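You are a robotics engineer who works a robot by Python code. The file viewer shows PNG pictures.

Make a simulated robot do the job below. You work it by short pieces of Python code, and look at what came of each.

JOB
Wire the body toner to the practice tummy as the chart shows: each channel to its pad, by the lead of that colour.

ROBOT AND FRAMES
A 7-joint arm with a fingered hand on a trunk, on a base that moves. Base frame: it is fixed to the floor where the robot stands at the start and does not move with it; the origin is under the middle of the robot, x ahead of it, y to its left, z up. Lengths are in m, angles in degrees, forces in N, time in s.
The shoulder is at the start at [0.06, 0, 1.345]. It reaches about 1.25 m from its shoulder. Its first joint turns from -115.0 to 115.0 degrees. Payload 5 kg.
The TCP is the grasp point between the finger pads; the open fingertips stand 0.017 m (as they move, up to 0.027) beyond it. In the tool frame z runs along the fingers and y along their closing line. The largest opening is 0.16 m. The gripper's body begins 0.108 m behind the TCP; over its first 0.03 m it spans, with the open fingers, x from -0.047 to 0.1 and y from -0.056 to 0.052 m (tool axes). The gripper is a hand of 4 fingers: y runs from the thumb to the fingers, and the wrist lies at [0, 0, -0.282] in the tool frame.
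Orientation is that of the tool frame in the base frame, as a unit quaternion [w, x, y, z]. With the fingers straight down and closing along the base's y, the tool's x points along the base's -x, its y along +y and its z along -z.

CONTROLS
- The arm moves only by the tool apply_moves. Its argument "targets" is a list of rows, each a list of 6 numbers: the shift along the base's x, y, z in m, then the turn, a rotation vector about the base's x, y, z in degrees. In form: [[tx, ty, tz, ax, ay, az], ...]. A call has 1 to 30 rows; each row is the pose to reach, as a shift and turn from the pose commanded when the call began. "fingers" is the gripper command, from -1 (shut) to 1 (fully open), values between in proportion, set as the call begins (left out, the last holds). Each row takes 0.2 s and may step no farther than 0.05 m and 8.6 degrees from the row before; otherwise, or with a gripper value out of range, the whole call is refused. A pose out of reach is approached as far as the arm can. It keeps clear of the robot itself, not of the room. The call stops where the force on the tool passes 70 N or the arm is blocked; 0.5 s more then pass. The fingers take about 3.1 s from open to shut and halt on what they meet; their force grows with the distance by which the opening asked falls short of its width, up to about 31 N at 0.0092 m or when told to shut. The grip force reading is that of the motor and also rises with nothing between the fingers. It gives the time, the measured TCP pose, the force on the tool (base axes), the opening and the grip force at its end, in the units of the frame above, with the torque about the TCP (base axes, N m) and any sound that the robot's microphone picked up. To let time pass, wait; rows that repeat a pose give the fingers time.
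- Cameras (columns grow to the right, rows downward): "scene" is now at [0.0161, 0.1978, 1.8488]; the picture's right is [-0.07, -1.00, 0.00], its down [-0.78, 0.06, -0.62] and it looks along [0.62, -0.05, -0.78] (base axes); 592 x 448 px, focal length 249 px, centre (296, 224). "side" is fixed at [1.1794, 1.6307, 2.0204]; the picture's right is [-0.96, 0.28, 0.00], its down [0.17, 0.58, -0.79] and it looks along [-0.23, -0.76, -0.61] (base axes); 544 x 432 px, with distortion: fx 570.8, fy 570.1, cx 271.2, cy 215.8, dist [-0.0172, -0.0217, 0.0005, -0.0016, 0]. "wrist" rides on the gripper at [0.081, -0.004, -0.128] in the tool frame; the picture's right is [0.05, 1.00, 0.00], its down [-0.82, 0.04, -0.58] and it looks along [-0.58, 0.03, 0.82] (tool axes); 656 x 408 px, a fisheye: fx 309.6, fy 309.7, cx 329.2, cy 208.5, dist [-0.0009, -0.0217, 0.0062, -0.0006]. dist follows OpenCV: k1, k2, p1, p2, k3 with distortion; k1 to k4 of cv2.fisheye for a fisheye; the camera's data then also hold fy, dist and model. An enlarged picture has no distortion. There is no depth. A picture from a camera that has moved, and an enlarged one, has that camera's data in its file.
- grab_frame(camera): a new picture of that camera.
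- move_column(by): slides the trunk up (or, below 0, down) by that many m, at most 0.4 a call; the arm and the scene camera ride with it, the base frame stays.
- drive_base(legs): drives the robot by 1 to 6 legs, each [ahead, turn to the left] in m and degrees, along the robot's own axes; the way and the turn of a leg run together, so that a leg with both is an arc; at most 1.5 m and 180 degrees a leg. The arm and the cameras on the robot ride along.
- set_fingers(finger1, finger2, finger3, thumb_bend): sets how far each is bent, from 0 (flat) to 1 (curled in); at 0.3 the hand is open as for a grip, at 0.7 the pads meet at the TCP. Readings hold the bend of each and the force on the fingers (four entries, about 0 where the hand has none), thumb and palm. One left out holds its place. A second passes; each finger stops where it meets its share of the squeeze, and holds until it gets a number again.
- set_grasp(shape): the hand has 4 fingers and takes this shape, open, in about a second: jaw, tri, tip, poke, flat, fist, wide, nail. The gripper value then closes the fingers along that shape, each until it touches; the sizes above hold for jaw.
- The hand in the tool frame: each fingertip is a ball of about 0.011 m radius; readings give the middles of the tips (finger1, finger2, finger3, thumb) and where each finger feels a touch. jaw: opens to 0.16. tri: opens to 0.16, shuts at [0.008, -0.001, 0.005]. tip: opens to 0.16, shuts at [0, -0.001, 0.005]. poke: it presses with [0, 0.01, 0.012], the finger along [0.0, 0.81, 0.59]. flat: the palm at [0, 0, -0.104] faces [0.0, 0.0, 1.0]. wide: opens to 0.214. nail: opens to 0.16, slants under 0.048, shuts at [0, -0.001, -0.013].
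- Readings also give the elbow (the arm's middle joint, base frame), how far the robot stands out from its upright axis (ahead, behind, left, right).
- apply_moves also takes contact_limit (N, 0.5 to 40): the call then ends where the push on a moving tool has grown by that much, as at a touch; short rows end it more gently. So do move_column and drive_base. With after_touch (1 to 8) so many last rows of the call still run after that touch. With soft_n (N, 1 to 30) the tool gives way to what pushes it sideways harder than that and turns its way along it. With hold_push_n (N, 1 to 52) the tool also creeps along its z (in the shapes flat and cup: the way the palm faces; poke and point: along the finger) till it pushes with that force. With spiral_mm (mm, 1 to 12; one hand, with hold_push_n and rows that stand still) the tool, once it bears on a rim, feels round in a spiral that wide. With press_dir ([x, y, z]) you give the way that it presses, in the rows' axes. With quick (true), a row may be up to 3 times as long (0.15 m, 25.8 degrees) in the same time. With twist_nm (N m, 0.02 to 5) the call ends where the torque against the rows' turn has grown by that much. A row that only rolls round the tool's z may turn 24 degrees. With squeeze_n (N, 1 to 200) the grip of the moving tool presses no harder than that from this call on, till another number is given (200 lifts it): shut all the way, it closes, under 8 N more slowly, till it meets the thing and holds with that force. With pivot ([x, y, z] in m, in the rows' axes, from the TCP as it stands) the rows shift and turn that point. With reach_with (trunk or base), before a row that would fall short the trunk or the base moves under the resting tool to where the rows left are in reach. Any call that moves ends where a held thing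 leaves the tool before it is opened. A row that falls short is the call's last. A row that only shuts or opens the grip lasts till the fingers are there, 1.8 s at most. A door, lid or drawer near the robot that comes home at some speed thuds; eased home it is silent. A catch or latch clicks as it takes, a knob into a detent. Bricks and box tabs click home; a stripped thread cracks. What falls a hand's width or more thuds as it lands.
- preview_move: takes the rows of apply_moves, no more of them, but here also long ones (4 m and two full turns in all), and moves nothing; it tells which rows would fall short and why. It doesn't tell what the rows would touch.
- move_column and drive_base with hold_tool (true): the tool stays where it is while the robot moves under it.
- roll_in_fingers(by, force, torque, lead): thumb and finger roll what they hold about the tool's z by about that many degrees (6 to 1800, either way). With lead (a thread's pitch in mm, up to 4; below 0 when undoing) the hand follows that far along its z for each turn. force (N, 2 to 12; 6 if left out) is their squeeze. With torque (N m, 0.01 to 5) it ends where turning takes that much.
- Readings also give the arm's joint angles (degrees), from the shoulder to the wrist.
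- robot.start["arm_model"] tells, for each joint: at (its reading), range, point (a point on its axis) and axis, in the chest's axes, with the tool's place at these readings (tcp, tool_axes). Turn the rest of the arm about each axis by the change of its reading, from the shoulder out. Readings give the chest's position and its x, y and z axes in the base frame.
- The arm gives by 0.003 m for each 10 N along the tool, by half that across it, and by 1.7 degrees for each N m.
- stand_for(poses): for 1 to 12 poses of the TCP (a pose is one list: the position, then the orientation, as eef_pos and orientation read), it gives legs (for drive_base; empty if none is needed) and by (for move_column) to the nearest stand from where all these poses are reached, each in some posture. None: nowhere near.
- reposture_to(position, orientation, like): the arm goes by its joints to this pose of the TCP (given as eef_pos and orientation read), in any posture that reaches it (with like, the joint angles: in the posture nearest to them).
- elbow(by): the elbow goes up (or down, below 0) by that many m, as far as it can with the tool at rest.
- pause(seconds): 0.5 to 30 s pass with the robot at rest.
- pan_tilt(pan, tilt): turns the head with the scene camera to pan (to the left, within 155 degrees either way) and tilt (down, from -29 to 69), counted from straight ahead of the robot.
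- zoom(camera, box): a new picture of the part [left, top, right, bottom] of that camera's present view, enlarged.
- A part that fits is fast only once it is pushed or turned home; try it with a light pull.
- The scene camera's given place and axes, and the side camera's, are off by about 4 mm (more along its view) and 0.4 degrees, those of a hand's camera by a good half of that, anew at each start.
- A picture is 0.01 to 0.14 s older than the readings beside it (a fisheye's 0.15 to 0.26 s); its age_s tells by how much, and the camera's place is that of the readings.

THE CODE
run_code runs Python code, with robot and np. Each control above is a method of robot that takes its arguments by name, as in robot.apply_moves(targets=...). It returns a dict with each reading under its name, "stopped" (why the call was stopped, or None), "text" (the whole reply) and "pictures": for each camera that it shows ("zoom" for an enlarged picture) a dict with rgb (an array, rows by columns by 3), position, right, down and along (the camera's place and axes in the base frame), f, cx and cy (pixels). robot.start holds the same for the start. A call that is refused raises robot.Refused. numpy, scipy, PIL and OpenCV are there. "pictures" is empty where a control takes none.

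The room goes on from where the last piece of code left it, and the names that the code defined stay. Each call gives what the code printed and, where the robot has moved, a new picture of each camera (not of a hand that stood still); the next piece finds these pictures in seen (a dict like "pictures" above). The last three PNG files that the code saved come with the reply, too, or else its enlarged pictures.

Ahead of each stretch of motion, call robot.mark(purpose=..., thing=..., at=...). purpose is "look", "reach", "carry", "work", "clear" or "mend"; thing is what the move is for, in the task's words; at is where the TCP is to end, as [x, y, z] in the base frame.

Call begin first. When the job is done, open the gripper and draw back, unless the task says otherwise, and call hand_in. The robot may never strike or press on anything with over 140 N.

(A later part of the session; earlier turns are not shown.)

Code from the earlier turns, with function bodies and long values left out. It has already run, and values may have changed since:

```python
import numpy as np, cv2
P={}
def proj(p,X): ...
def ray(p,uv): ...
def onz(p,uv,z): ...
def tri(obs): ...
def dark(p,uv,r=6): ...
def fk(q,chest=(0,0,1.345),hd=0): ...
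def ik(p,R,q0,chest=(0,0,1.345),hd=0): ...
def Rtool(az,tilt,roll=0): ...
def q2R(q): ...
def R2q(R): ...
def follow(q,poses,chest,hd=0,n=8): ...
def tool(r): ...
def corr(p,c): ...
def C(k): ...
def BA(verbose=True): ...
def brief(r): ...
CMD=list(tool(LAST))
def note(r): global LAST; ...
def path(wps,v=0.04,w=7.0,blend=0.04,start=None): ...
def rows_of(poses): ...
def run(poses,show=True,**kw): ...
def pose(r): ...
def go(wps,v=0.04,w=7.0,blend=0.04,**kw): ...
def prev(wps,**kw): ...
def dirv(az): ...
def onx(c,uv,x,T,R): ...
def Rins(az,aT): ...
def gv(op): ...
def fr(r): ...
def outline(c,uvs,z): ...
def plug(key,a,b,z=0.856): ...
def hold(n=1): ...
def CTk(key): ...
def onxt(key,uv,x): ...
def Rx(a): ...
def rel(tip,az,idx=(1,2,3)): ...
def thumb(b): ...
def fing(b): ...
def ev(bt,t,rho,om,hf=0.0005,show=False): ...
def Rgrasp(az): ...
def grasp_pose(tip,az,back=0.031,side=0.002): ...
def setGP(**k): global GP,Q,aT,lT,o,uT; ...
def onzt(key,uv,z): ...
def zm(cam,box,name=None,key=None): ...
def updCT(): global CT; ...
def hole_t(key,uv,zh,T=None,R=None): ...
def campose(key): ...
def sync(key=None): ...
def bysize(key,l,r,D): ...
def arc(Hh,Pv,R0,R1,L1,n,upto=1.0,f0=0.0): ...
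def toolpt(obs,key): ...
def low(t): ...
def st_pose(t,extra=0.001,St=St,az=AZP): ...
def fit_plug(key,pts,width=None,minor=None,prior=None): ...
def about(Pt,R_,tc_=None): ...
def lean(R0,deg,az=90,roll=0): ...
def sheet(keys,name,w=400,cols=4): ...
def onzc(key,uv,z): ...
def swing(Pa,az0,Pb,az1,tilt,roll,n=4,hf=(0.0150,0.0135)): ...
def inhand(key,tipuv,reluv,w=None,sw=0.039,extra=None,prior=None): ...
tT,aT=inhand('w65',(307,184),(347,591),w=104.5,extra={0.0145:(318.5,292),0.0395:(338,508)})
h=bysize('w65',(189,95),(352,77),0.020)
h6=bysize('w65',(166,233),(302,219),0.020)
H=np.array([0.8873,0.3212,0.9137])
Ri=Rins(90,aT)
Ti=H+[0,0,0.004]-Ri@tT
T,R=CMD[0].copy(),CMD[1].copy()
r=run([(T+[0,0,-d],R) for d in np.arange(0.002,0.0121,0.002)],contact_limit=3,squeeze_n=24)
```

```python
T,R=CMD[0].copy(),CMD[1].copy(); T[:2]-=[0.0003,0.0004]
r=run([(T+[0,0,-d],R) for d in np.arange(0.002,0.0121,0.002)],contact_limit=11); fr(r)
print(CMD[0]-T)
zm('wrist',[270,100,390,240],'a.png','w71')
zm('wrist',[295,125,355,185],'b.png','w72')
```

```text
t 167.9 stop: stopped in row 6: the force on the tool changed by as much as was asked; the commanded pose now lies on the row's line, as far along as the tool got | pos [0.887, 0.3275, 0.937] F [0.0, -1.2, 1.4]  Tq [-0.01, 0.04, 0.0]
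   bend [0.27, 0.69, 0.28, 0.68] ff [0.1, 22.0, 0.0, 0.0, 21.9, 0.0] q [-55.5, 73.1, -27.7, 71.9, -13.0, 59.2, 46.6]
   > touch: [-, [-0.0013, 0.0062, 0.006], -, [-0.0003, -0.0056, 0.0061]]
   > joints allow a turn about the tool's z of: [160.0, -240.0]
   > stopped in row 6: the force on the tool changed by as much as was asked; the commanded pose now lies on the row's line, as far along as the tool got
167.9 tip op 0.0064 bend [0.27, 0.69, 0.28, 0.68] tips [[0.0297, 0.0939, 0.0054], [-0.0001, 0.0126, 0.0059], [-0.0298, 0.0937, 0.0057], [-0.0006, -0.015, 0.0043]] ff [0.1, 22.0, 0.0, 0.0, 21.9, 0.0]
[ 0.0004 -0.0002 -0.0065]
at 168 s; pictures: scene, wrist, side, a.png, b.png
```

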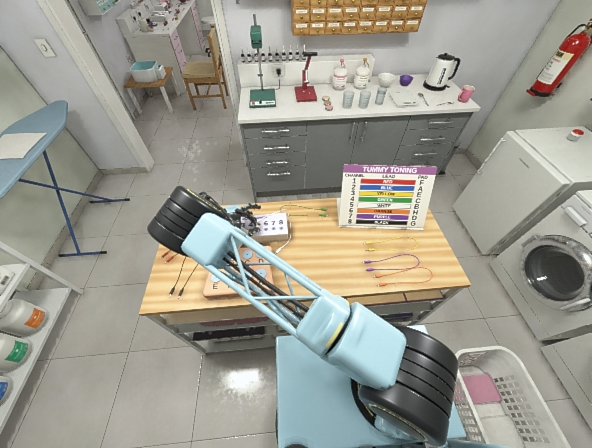

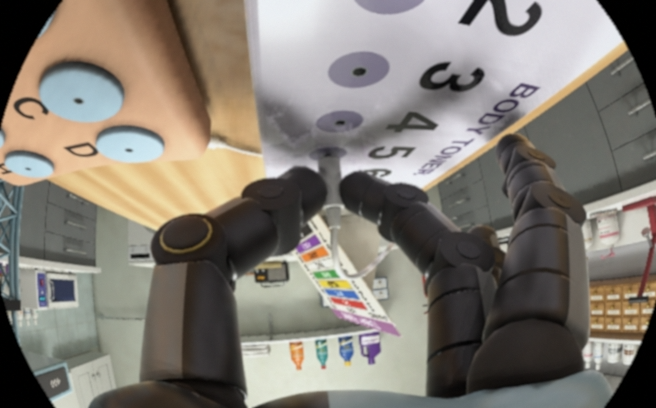

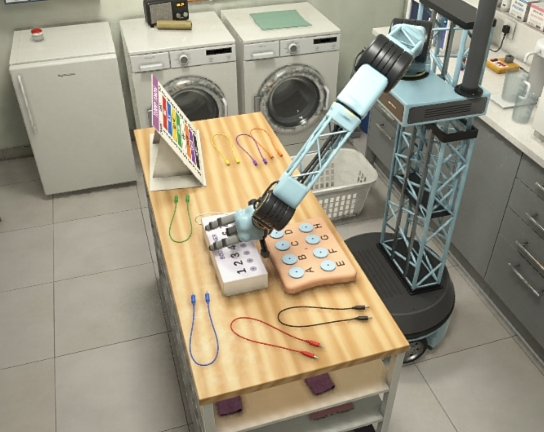

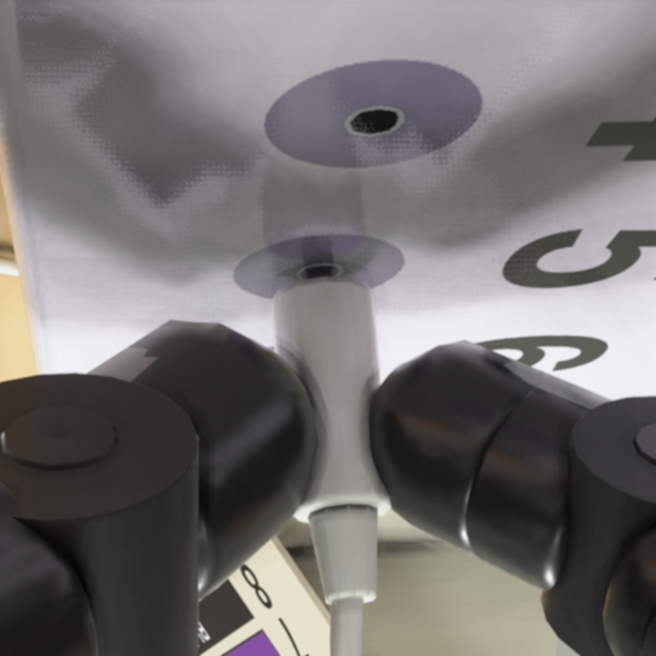

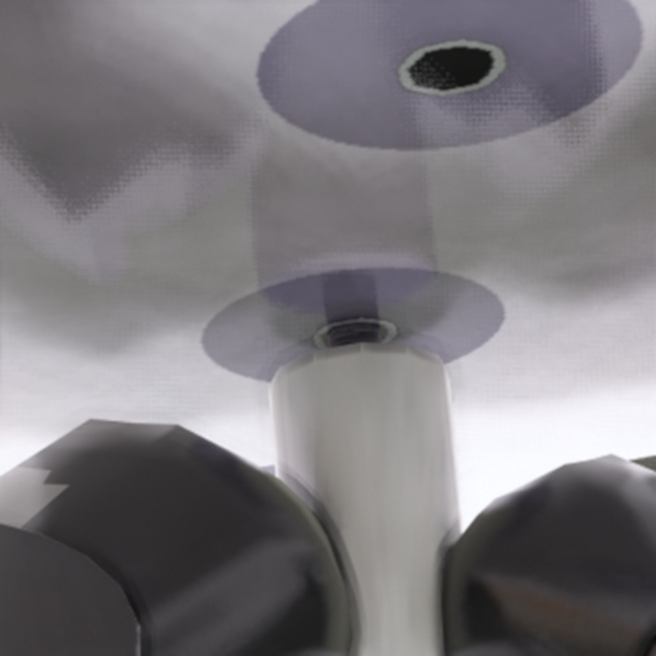

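```python
T,R=CMD[0].copy(),CMD[1].copy()
r=run([(T+[0,0,-d],R) for d in np.arange(0.0015,0.0106,0.0015)],contact_limit=16); fr(r)
print(CMD[0]-T)
zm('wrist',[270,100,390,240],'a.png','w73')
zm('wrist',[295,125,355,185],'b.png','w74')
print(r['text'])
```

```text
t 169.5 stop: None | pos [0.8862, 0.3261, 0.9323] F [-1.6, -1.1, 13.2]  Tq [-0.03, -0.06, 0.03]
   bend [0.27, 0.69, 0.27, 0.68] ff [0.7, 22.5, 0.0, 0.0, 22.9, 0.0] q [-55.5, 73.7, -27.7, 71.4, -13.0, 59.1, 47.0]
   > touch: [[0.037, 0.0931, 0.012], [-0.0011, 0.0061, 0.0068], -, [-0.0011, -0.005, 0.0059]]
   > joints allow a turn about the tool's z of: [160.0, -240.0]
   > heard: snap
169.5 tip op 0.0064 bend [0.27, 0.69, 0.27, 0.68] tips [[0.0297, 0.0939, 0.0054], [-0.0001, 0.0126, 0.0059], [-0.0298, 0.0937, 0.0057], [-0.0002, -0.0138, 0.003]] ff [0.7, 22.5, 0.0, 0.0, 22.9, 0.0]
[ 0.      0.     -0.0105]
clock: 169.5
eef_pos: [0.8862, 0.3261, 0.9323]
orientation: [0.312, 0.636, 0.678, -0.195]
wrist_force: [-1.6, -1.1, 13.2]
torque: [-0.03, -0.06, 0.03]
opening: 0.0064
finger_force: 24.1
shape: tip
bend: [0.27, 0.69, 0.27, 0.68]
finger forces: [0.7, 22.5, 0.0, 0.0, 22.9, 0.0]
fingertips: [[0.0297, 0.0939, 0.0054], [-0.0001, 0.0126, 0.0059], [-0.0298, 0.0937, 0.0057], [-0.0002, -0.0138, 0.003]]
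touch: [[0.037, 0.0931, 0.012], [-0.0011, 0.0061, 0.0068], -, [-0.0011, -0.005, 0.0059]]
joint angles: [-55.5, 73.7, -27.7, 71.4, -13.0, 59.1, 47.0]
elbow: [0.5148, 0.3904, 1.445]
joints allow a turn about the tool's z of: [160.0, -240.0]
trunk travel left (down, up): [-0.697, 0.293]
robot x, y, heading: [0.1594, 0.0007, -0.1]
stands out: [0.834, 0.31, 0.582, 0.35]
chest position: [0.1565, -0.001, 1.3421]
chest axes: [[1.0, -0.0037, 0.0007], [0.0037, 1.0, 0.0001], [-0.0007, -0.0001, 1.0]]
head pan, tilt: [-4.3, 51.7]
heard: snap
at 170 s; pictures: scene, wrist, side, a.png, b.png
```

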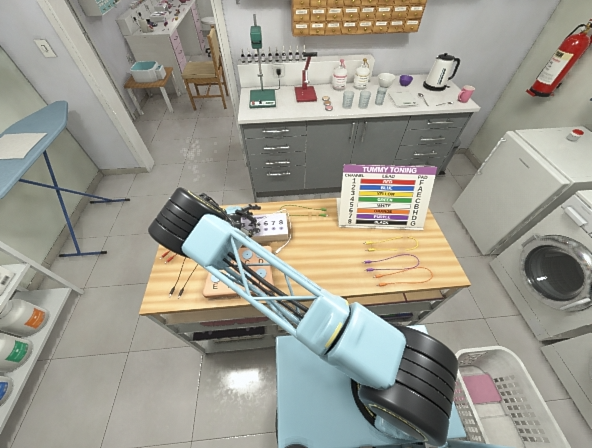

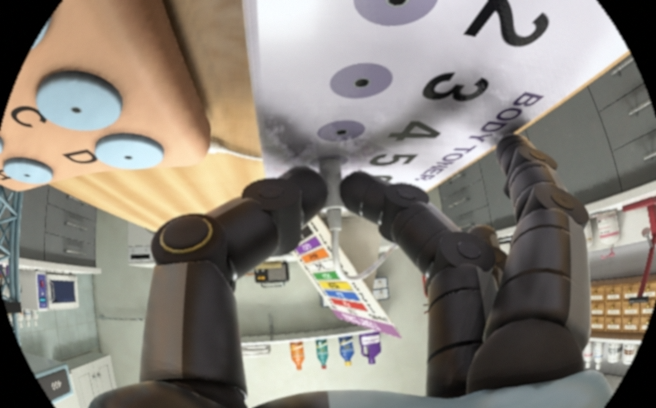

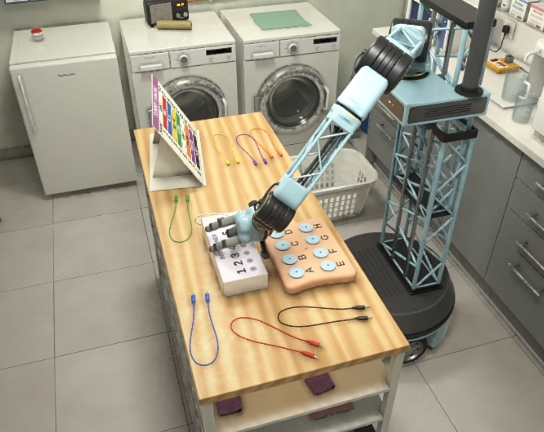

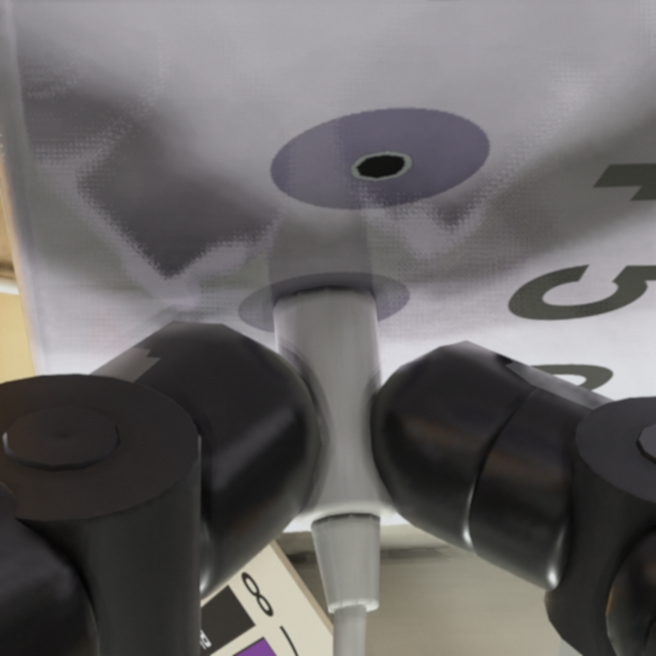

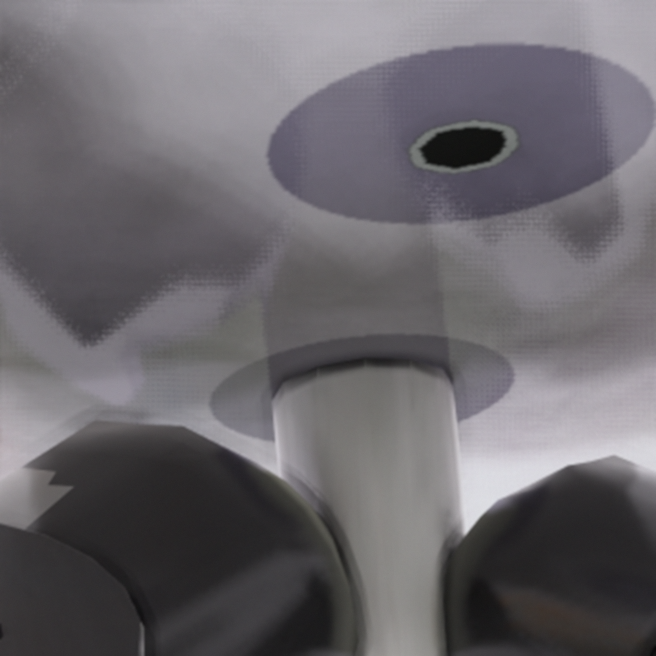

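```python
T,R=CMD[0].copy(),CMD[1].copy()
r=run([(T+[0,0,d],R) for d in (0.004,0.0075,0.0085,0.0085)]); fr(r)
zm('wrist',[295,125,355,185],'b.png','w75')
```

```text
t 170.4 stop: None | pos [0.8865, 0.3253, 0.9343] F [-0.3, -0.3, -4.4]  Tq [0.06, 0.04, 0.01]
   bend [0.28, 0.69, 0.27, 0.68] ff [0.0, 20.4, 0.1, 0.0, 20.1, 0.0] q [-55.5, 73.3, -27.6, 71.9, -13.0, 58.9, 46.7]
   > touch: [-, [-0.0006, 0.0057, 0.0057], -, [-0.0012, -0.0058, 0.0064]]
   > joints allow a turn about the tool's z of: [160.0, -240.0]
170.4 tip op 0.0062 bend [0.28, 0.69, 0.27, 0.68] tips [[0.0297, 0.0939, 0.0054], [-0.0001, 0.0126, 0.0059], [-0.0298, 0.0937, 0.0057], [0.0, -0.0147, 0.004]] ff [0.0, 20.4, 0.1, 0.0, 20.1, 0.0]
at 170 s; pictures: scene, wrist, side, b.png
```

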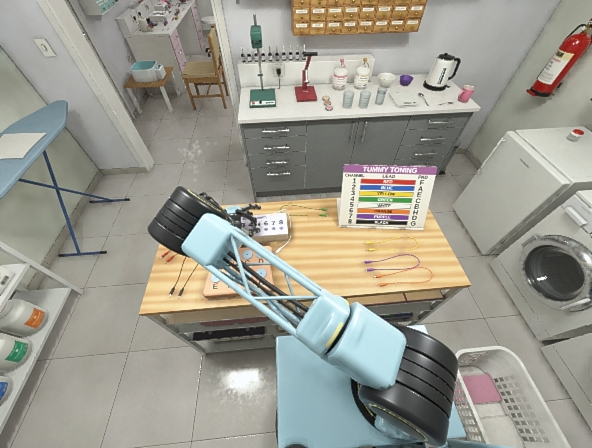

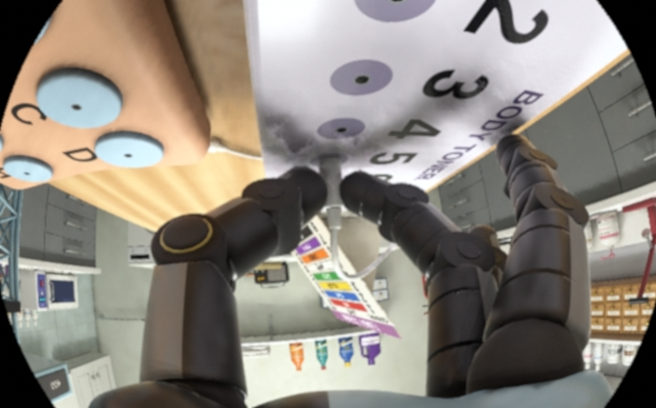

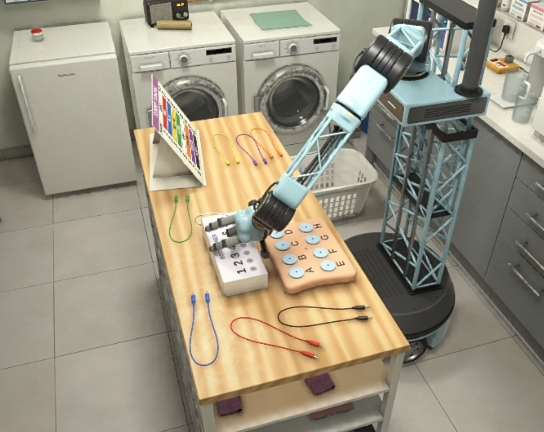

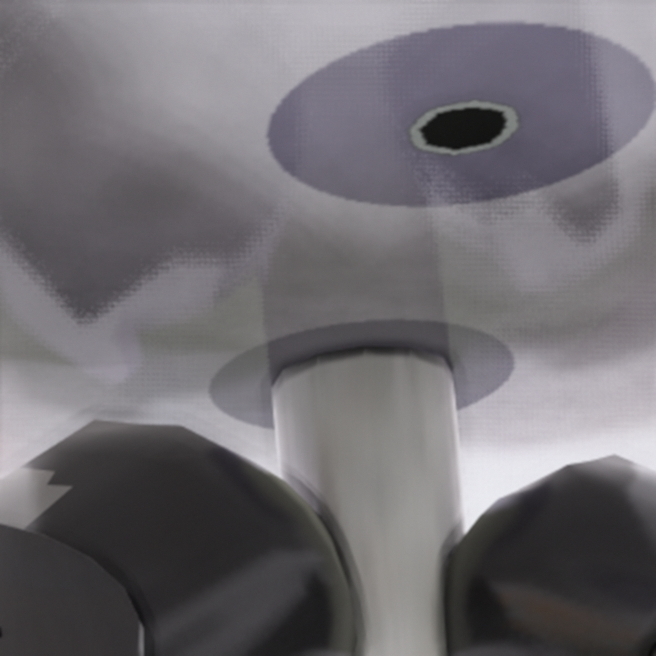

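```python
zm('wrist',[150,90,290,200],'a.png','w76')
zm('scene',[250,205,330,285],'b.png','sc76')
zm('side',[190,180,300,280],'c.png','sd76')
```

```text
at 170 s; pictures: a.png, b.png, c.png
```

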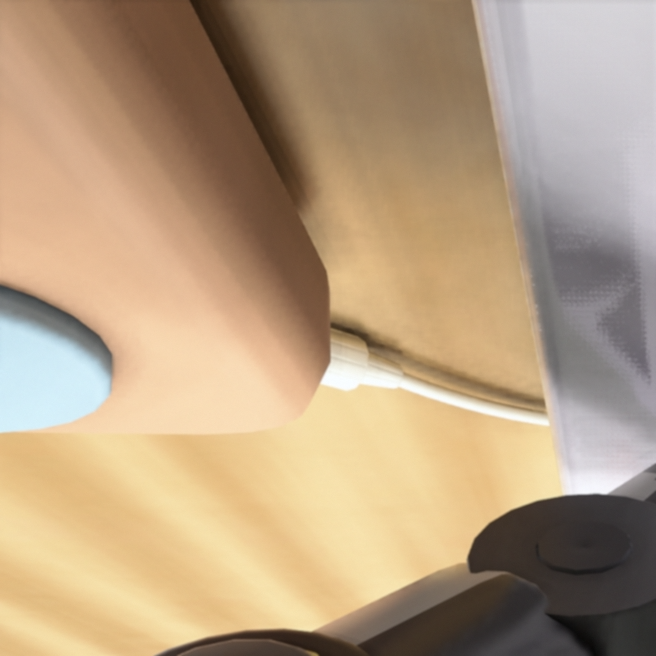

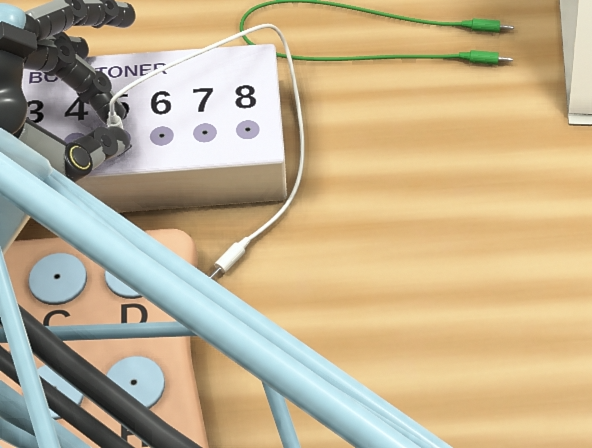

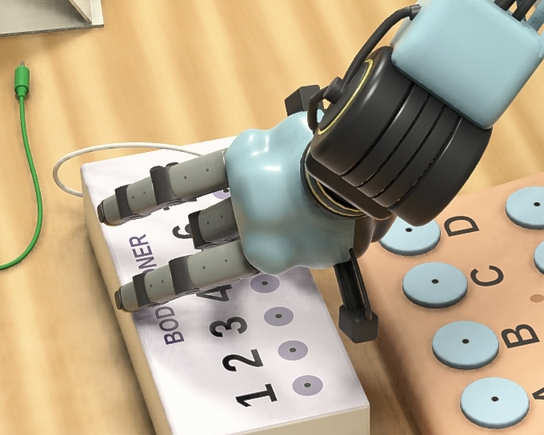

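```python
tip,az=plug('sc76',(211,280),(249,238))
c=C('sc76')
for uv in [(270,222),(290,200),(301,160)]: print('cable',onz(c,uv,0.852))
for uv in [(193,240),(197,300),(198,380),(205,440)]: print('tummy edge',onz(c,uv,0.885))
print(onz(C('w76'),(402,378),0.856))
zm('scene',[220,270,460,330],'a.png','sc77')
zm('side',[220,120,340,260],'b.png','sd77')
```

```text
tip [0.7796 0.2499 0.856 ] az 139.4 len 0.0506
cable [0.8353 0.1986 0.852 ]
cable [0.8565 0.1802 0.852 ]
cable [0.8981 0.168  0.852 ]
tummy edge [0.8009 0.262  0.885 ]
tummy edge [0.7445 0.2599 0.885 ]
tummy edge [0.6747 0.2605 0.885 ]
tummy edge [0.6254 0.2564 0.885 ]
[0.8188 0.2187 0.856 ]
at 170 s; pictures: a.png, b.png
```

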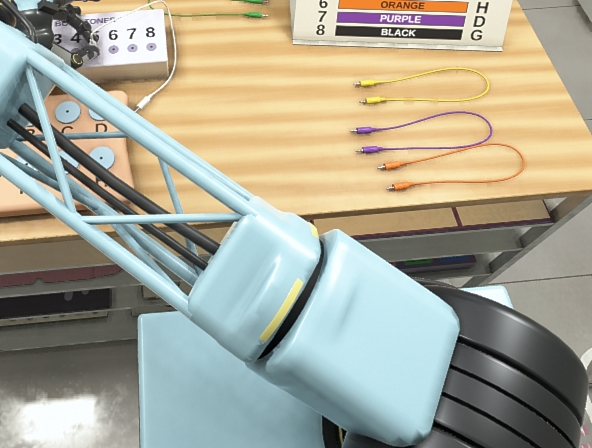

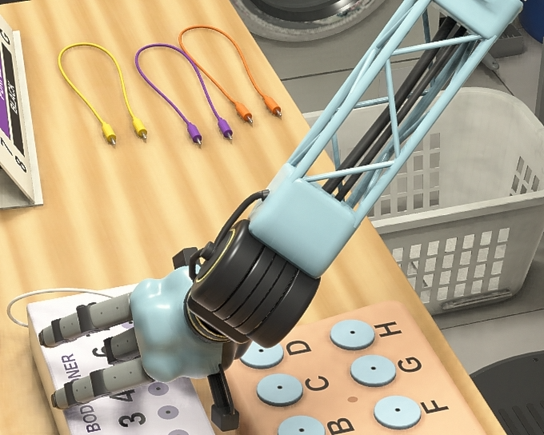

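```python
zm('scene',[360,232,440,292],'a.png','sc78')
zm('side',[180,280,380,380],'b.png','sd78')
zm('scene',[200,270,350,330],'c.png','sc79')
```

```text
at 170 s; pictures: a.png, b.png, c.png
```

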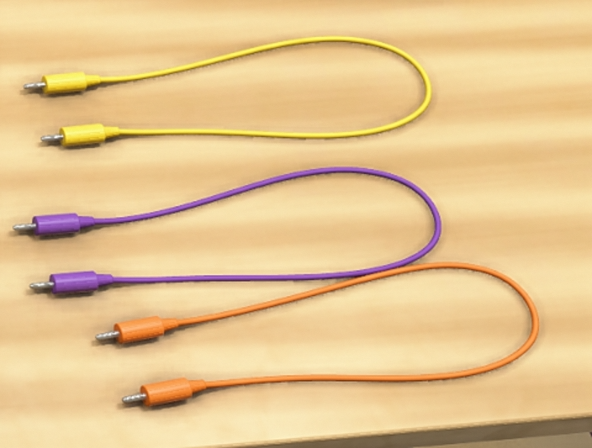

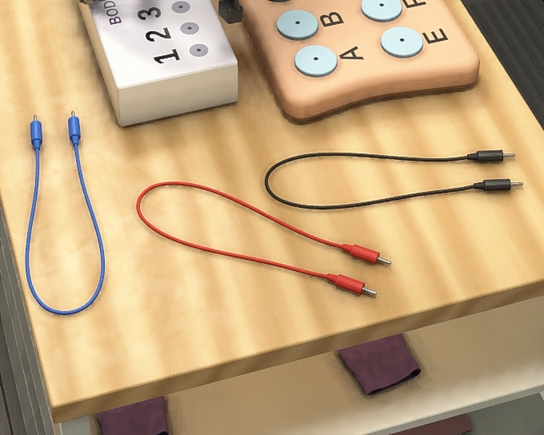

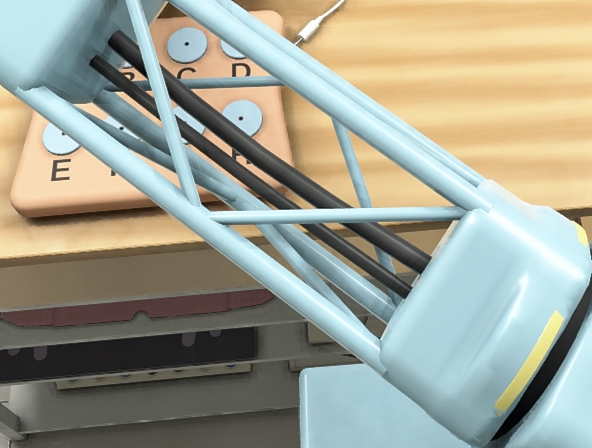

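```python
def plen(key,pts,z=0.852):
    X=np.array([onz(C(key),p,z) for p in pts]); return np.linalg.norm(np.diff(X,axis=0),axis=1).sum()
print(plen('sc78',[(100,80),(160,73),(220,57),(280,43),(330,39),(380,46),(412,62),(428,88),(420,112),(395,126),(340,135),(260,133),(180,131),(119,131)]))
print(plen('sc78',[(95,221),(160,213),(220,192),(280,175),(340,169),(390,178),(425,200),(438,228),(425,254),(390,269),(330,277),(220,279),(113,279)]))
print(plen('sd78',[(470,158),(400,158),(330,153),(290,159),(268,175),(270,193),(300,206),(350,205),(420,195),(476,185)]))
for uv in [(0,259),(150,247),(330,232),(360,229)]: print(onz(C('sc79'),uv,0.849))
for uv in [(200,446),(400,431),(590,415)]: print(onz(C('sc78'),uv,0.849))
```

```text
0.4545949925953192
0.4543450747373333
0.4562673292239098
[0.5569 0.5567 0.849 ]
[0.5572 0.4051 0.849 ]
[0.5582 0.2203 0.849 ]
[0.5589 0.1891 0.849 ]
[ 0.5666 -0.2135  0.849 ]
[ 0.5663 -0.3294  0.849 ]
[ 0.5671 -0.4412  0.849 ]
at 170 s; pictures: none, as the robot has not moved
```

```python
T,R=CMD[0].copy(),CMD[1].copy()
robot.mark(purpose='clear',thing='white lead plug in channel 5',at=[0.82,0.30,1.03])
Rm=Rtool(125,-5)
poses=[(T+[0,0,-0.001],R)]+path([(T+[-0.002,0.03,0.035],R),(np.array([0.86,0.35,1.03]),Rtool(100,-25)),(np.array([0.81,0.28,1.03]),Rm)],v=0.03,w=6,blend=0.02)
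r=run(poses,fingers=gv(0.04),squeeze_n=200); fr(r)
Rg=Rtool(143,0)
Pp=tip-0.032*dirv(az)
Tg=Pp-0.033*dirv(143-90); Tg[2]=0.870
robot.mark(purpose='reach',thing='white lead, second plug',at=[float(x) for x in Tg])
r=note(robot.set_fingers(finger1=1.0,finger2=0.5,finger3=1.0,thumb_bend=0.66)); fr(r)
r=go([(Tg+[0,0,0.11],Rg),(Tg+[0,0,0.065],Rg)],v=0.025,w=6); fr(r)
zm('side',[200,180,300,280],'a.png','sd80')
```

```text
t 173.6 stop: None | pos [0.8102, 0.2791, 1.0311] F [0.5, -0.3, -0.7]  Tq [0.03, 0.03, -0.03]
   bend [0.02, 0.6, 0.02, 0.6] ff [0.0, 0.0, 0.0, 0.1, 0.1, 0.0] q [-29.4, 42.7, -2.1, 105.2, -7.2, 31.8, -1.2]
   > joints allow a turn about the tool's z of: [230.0, -210.0]
173.6 tip op 0.0412 bend [0.02, 0.6, 0.02, 0.6] tips [[0.03, 0.1229, -0.0129], [-0.0006, 0.0303, 0.0061], [-0.0306, 0.1232, -0.013], [0.0001, -0.0329, 0.004]] ff [0.0, 0.0, 0.0, 0.1, 0.1, 0.0]
174.9 fingers op 0.0859 bend [0.36, 0.5, 0.36, 0.66] tips [[0.03, 0.0759, 0.0136], [0.0004, 0.0505, 0.0052], [-0.0305, 0.0769, 0.0123], [-0.0003, -0.0196, 0.0044]] ff [0.1, 0.1, 0.0, 0.0, 0.0, 0.1]
t 177.0 stop: None | pos [0.7827, 0.2028, 0.935] F [-0.2, 0.0, -0.2]  Tq [-0.05, -0.03, 0.01]
   bend [0.78, 0.5, 0.79, 0.66] ff [0.1, 0.0, 0.1, 0.1, 0.0, 0.1] q [-15.4, 49.2, 5.6, 111.4, -12.7, 20.0, -21.9]
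   > joints allow a turn about the tool's z of: [260.0, -190.0]
177.0 fingers op 0.017 bend [0.78, 0.5, 0.79, 0.66] tips [[0.0295, -0.0121, -0.0011], [0.0004, 0.0505, 0.0052], [-0.0305, -0.0133, -0.0036], [0.0007, -0.0211, 0.0042]] ff [0.1, 0.0, 0.1, 0.1, 0.0, 0.1]
at 177 s; pictures: scene, wrist, side, a.png
```

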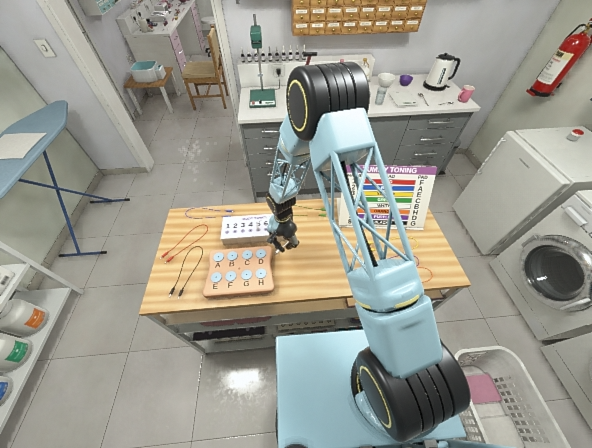

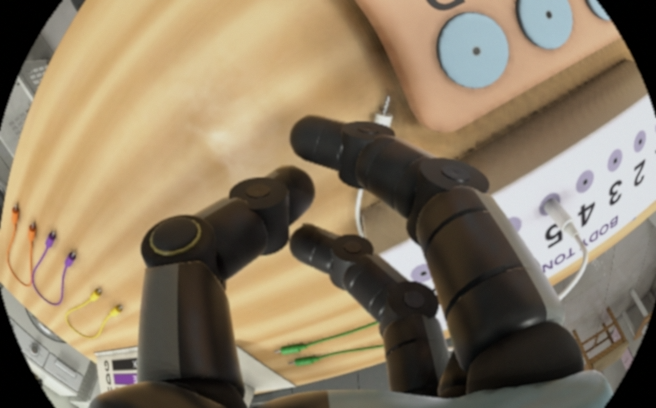

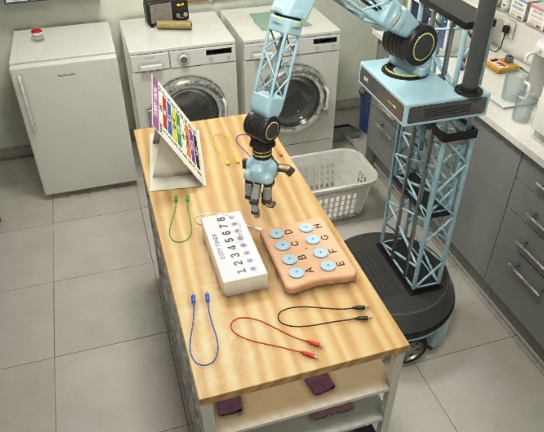

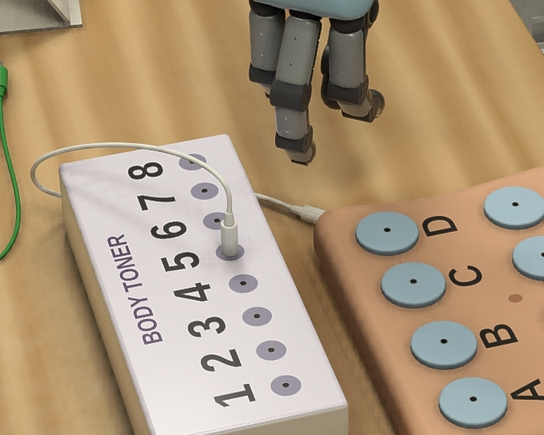

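```python
zm('wrist',[340,60,500,220],'a.png','w81')
r=robot.grab_frame(camera='wrist'); P['wf']=r['pictures']['wrist']
print('tip',onzc('wf',(389,96),0.855))
for uv in [(403,90),(415,117),(440,132),(470,124),(520,100)]: print('tummy',onzc('wf',uv,0.882))
for uv in [(560,157),(610,120),(380,254)]: print('toner',onzc('wf',uv,0.911))
T,R=Tg,Rg
for n,p in [('f2 tip',(0,0.0505,0.005)),('f2 DIP',(0,0.06,-0.021)),('f2 PIP',(0,0.066,-0.058)),('f3 PIP',(-0.03,0.036,-0.05)),('f1 PIP',(0.03,0.036,-0.05)),('f1 DIP',(0.03,0,-0.043))]:
    print(n,T+R@np.array(p))
```

```text
tip [0.7813 0.2526 0.855 ]
tummy [0.7738 0.2613 0.882 ]
tummy [0.793  0.2595 0.882 ]
tummy [0.8108 0.2694 0.882 ]
tummy [0.8163 0.2905 0.882 ]
tummy [0.8186 0.3322 0.882 ]
toner [0.8548 0.3381 0.911 ]
toner [0.8509 0.3928 0.911 ]
toner [0.8549 0.1953 0.911 ]
f2 tip [0.8144 0.243  0.865 ]
f2 DIP [0.8201 0.2506 0.891 ]
f2 PIP [0.8238 0.2554 0.928 ]
f3 PIP [0.8297 0.2134 0.92  ]
f1 PIP [0.7817 0.2495 0.92  ]
f1 DIP [0.7601 0.2208 0.913 ]
at 177 s; pictures: a.png
```

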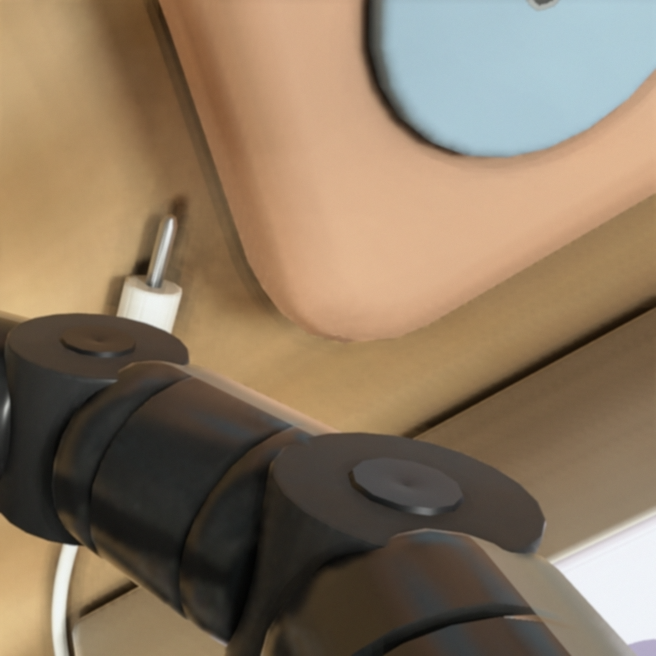

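```python
Tg=Tg+np.array([0.004,0.0015,0]); Tg[2]=0.8700
r=run([(Tg+[0,0,d],Rg) for d in (0.058,0.050,0.042,0.034,0.026,0.018,0.012,0.007,0.003,0.0,-0.0015)],contact_limit=1.5); fr(r)
zm('wrist',[280,100,460,280],'a.png','w82')
zm('side',[220,190,290,260],'b.png','sd82')
```

```text
t 179.6 stop: stopped in row 7: the force on the tool changed by as much as was asked; the commanded pose now lies on the row's line, as far along as the tool got | pos [0.7865, 0.2041, 0.8932] F [-0.2, -0.6, -0.6]  Tq [0.04, 0.02, 0.0]
   bend [0.95, 0.5, 0.96, 0.39] ff [0.0, 0.3, 0.1, 0.1, 0.1, 0.0] q [-16.0, 53.9, 4.8, 109.2, -13.3, 17.4, -21.8]
   > joints allow a turn about the tool's z of: [260.0, -200.0]
   > stopped in row 7: the force on the tool changed by as much as was asked; the commanded pose now lies on the row's line, as far along as the tool got
179.6 fingers op 0.038 bend [0.95, 0.5, 0.96, 0.39] tips [[0.03, -0.0275, -0.0418], [0.0006, 0.0509, 0.0061], [-0.0307, -0.0252, -0.0437], [0.0, -0.0165, 0.0005]] ff [0.0, 0.3, 0.1, 0.1, 0.1, 0.0]
at 180 s; pictures: scene, wrist, side, a.png, b.png
```

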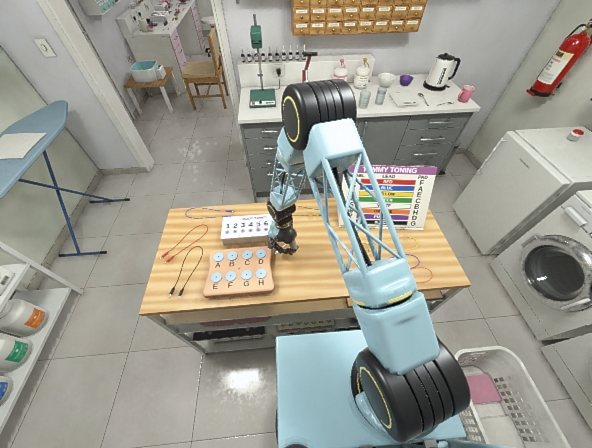

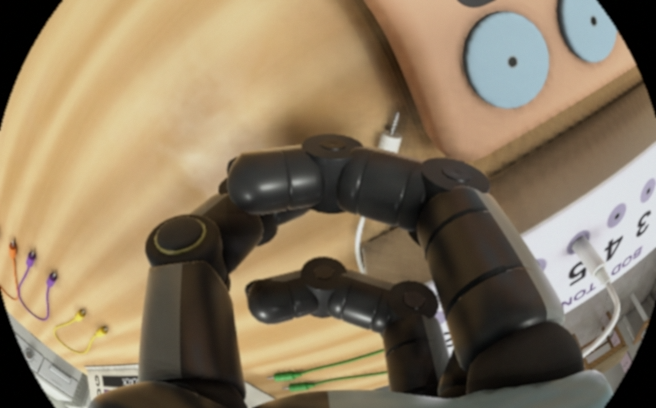

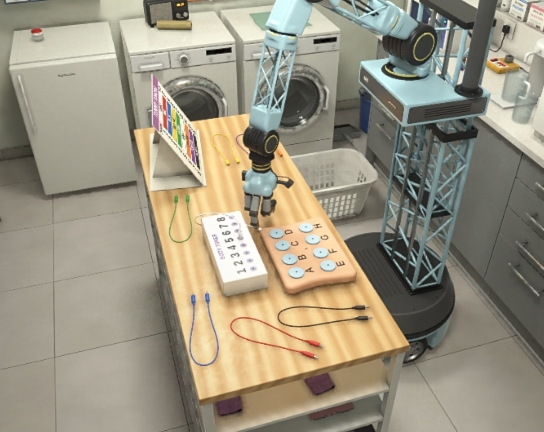

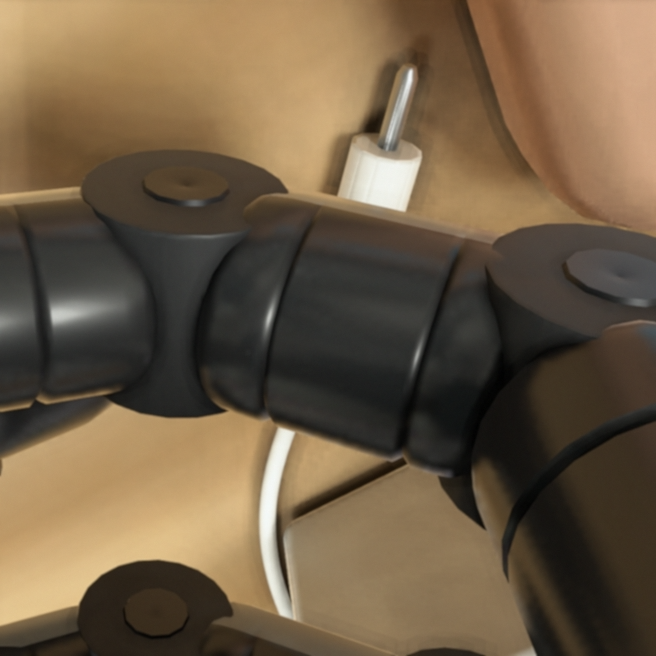

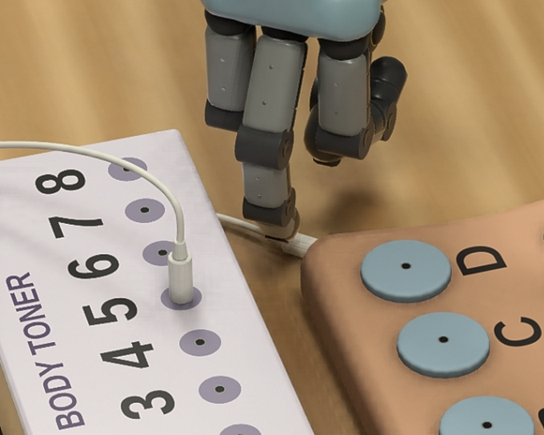

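```python
Rg=Rtool(138,0)
F2=np.array([0.8215,0.2405])
yv=Rg[:,1]
Tg=np.r_[F2-0.075*yv[:2],0.870]
robot.mark(purpose='mend',thing='white lead, second plug',at=[float(x) for x in Tg])
r=go([(Tg+[0,0,0.026],Rg)],v=0.012,w=4)
r=note(robot.set_fingers(finger1=0.9,finger2=0.38,finger3=0.9,thumb_bend=0.64)); fr(r)
T,R=tool(r); print([T+R@np.array(p) for p in r['fingertips']])
zm('wrist',[330,100,510,280],'a.png','w83')
```

```text
t 180.8 stop: None | pos [0.77, 0.1844, 0.894] F [0.0, -0.2, 0.4]  Tq [0.0, 0.04, 0.03]
   bend [1.0, 0.5, 1.0, 0.67] ff [0.1, 0.1, 0.1, 0.0, 0.1, 0.0] q [-15.7, 52.7, 3.7, 112.6, -11.6, 15.0, -19.2]
   > joints allow a turn about the tool's z of: [260.0, -200.0]
182.1 fingers op 0.0258 bend [0.9, 0.38, 0.9, 0.65] tips [[0.0301, -0.0209, -0.0328], [0.0002, 0.074, 0.0067], [-0.0298, -0.0212, -0.0328], [0.0003, -0.0148, -0.0054]] ff [0.0, 0.0, 0.0, 0.1, 0.0, 0.0]
[array([0.7341, 0.1893, 0.9268]), array([0.8197, 0.2399, 0.8872]), array([0.7784, 0.1491, 0.9269]), array([0.7603, 0.1739, 0.8994])]
at 182 s; pictures: scene, wrist, side, a.png
```

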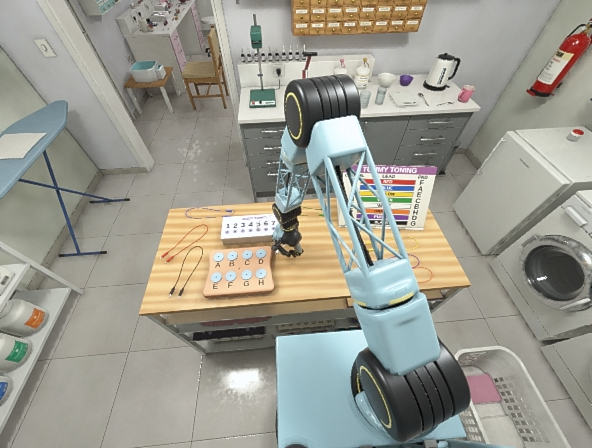

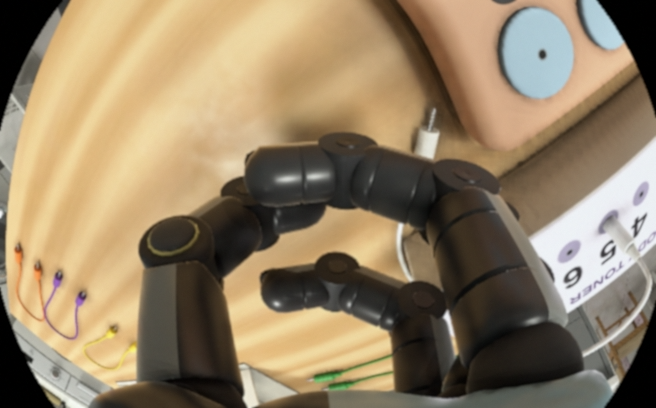

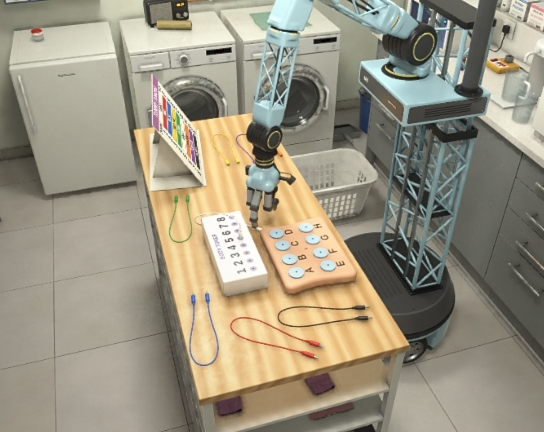

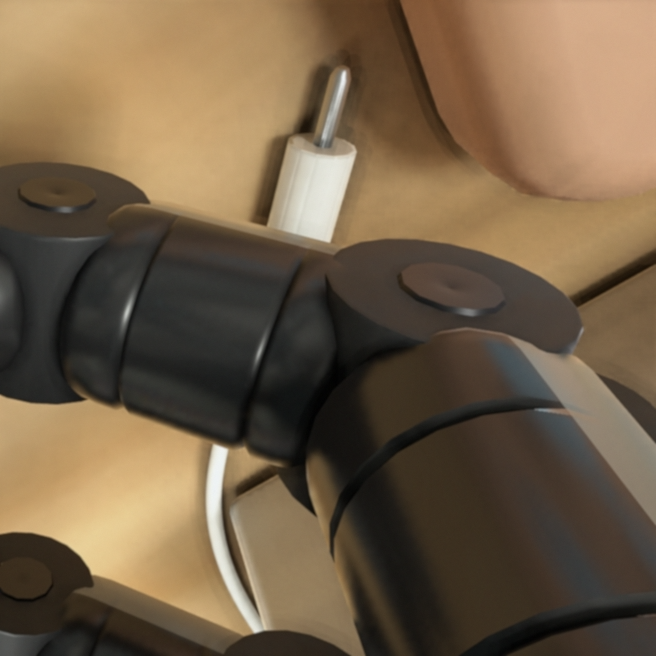

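```python
Tg=CMD[0].copy(); Tg[:2]+=[0.0015,0.0]
robot.mark(purpose='reach',thing='white lead, second plug',at=[float(Tg[0]),float(Tg[1]),0.868])
r=run([(np.r_[Tg[:2],z],Rg) for z in (0.890,0.884,0.878,0.874,0.871,0.869,0.867,0.8655)],contact_limit=1.8); fr(r)
zm('wrist',[330,100,510,280],'a.png','w84')
zm('side',[220,190,290,260],'b.png','sd84')
```

```text
t 184.3 stop: stopped in row 8: the force on the tool changed by as much as was asked; the commanded pose now lies on the row's line, as far along as the tool got | pos [0.7731, 0.184, 0.8675] F [-1.9, -0.2, 1.7]  Tq [0.1, -0.08, 0.04]
   bend [0.9, 0.38, 0.9, 0.65] ff [0.0, 2.1, 0.0, 0.0, 0.0, 0.1] q [-15.9, 55.7, 3.3, 111.1, -11.8, 13.3, -19.1]
   > touch: [-, [0.0013, 0.081, 0.0179], -, -]
   > joints allow a turn about the tool's z of: [260.0, -200.0]
   > stopped in row 8: the force on the tool changed by as much as was asked; the commanded pose now lies on the row's line, as far along as the tool got
184.3 fingers op 0.025 bend [0.9, 0.38, 0.9, 0.65] tips [[0.0304, -0.0204, -0.0311], [0.0009, 0.0749, 0.0072], [-0.0301, -0.0204, -0.0313], [0.0003, -0.0148, -0.0054]] ff [0.0, 2.1, 0.0, 0.0, 0.0, 0.1]
at 184 s; pictures: scene, wrist, side, a.png, b.png
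```

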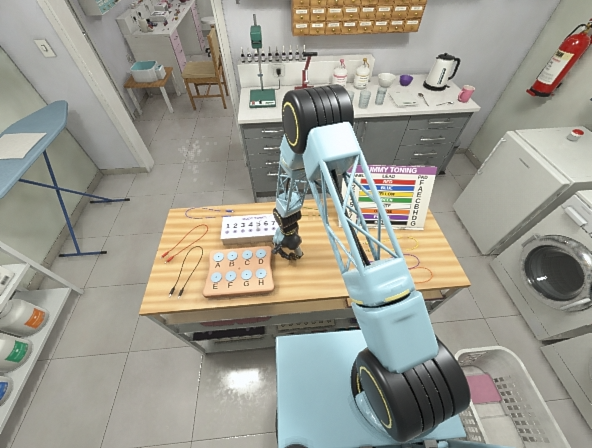

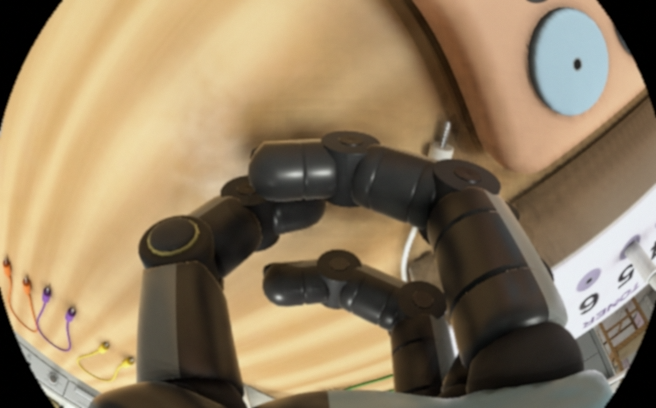

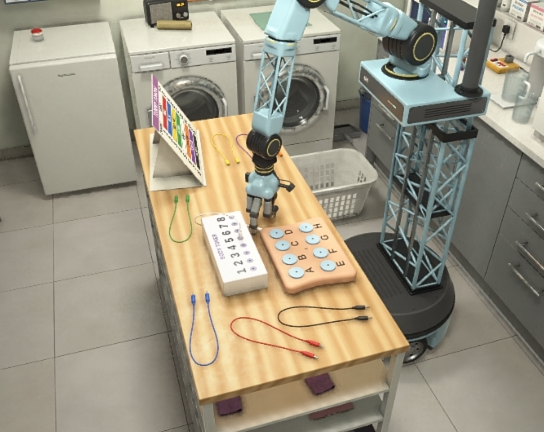

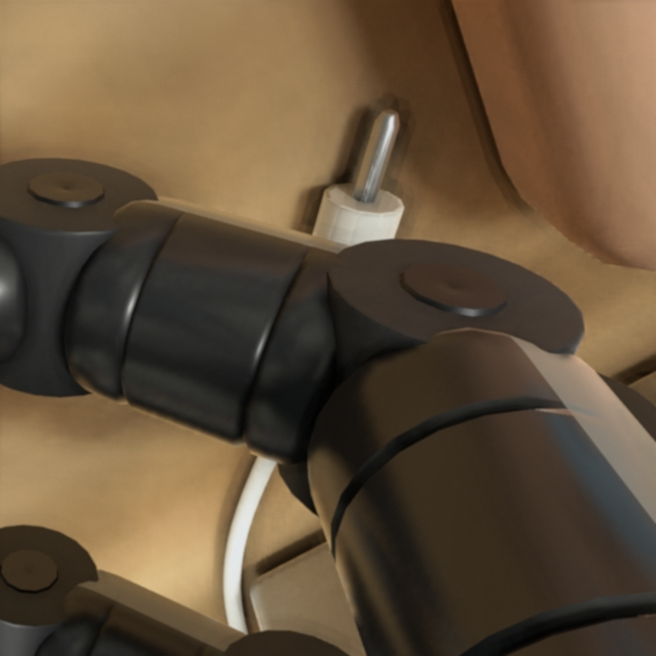

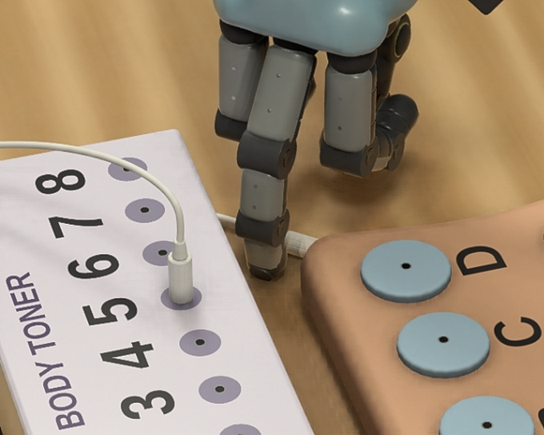

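```python
T=CMD[0].copy(); T[2]=0.8688
d=dirv(228)
robot.mark(purpose='mend',thing='white lead, second plug out of the corner',at=[float(x) for x in T+0.08*d])
r=go([(T+0.015*d+0.004*dirv(138),Rg),(T+0.08*d+0.004*dirv(138),Rg)],v=0.012,w=4,blend=0.005); fr(r)
zm('wrist',[300,80,520,300],'a.png','w85')
zm('side',[220,170,310,260],'b.png','sd85')
zm('scene',[250,205,330,285],'c.png','sc85')
```

```text
t 186.6 stop: None | pos [0.7165, 0.1269, 0.8694] F [0.6, 0.3, -0.1]  Tq [0.05, -0.04, -0.02]
   bend [0.9, 0.38, 0.9, 0.65] ff [0.0, 0.2, 0.0, 0.1, 0.1, 0.0] q [-12.7, 53.4, 2.0, 120.8, -13.3, 6.3, -20.7]
   > joints allow a turn about the tool's z of: [270.0, -210.0]
186.6 fingers op 0.025 bend [0.9, 0.38, 0.9, 0.65] tips [[0.0304, -0.0204, -0.0311], [-0.0003, 0.0738, 0.0063], [-0.0301, -0.0204, -0.0313], [0.0003, -0.0148, -0.0054]] ff [0.0, 0.2, 0.0, 0.1, 0.1, 0.0]
at 187 s; pictures: scene, wrist, side, a.png, b.png, c.png
```

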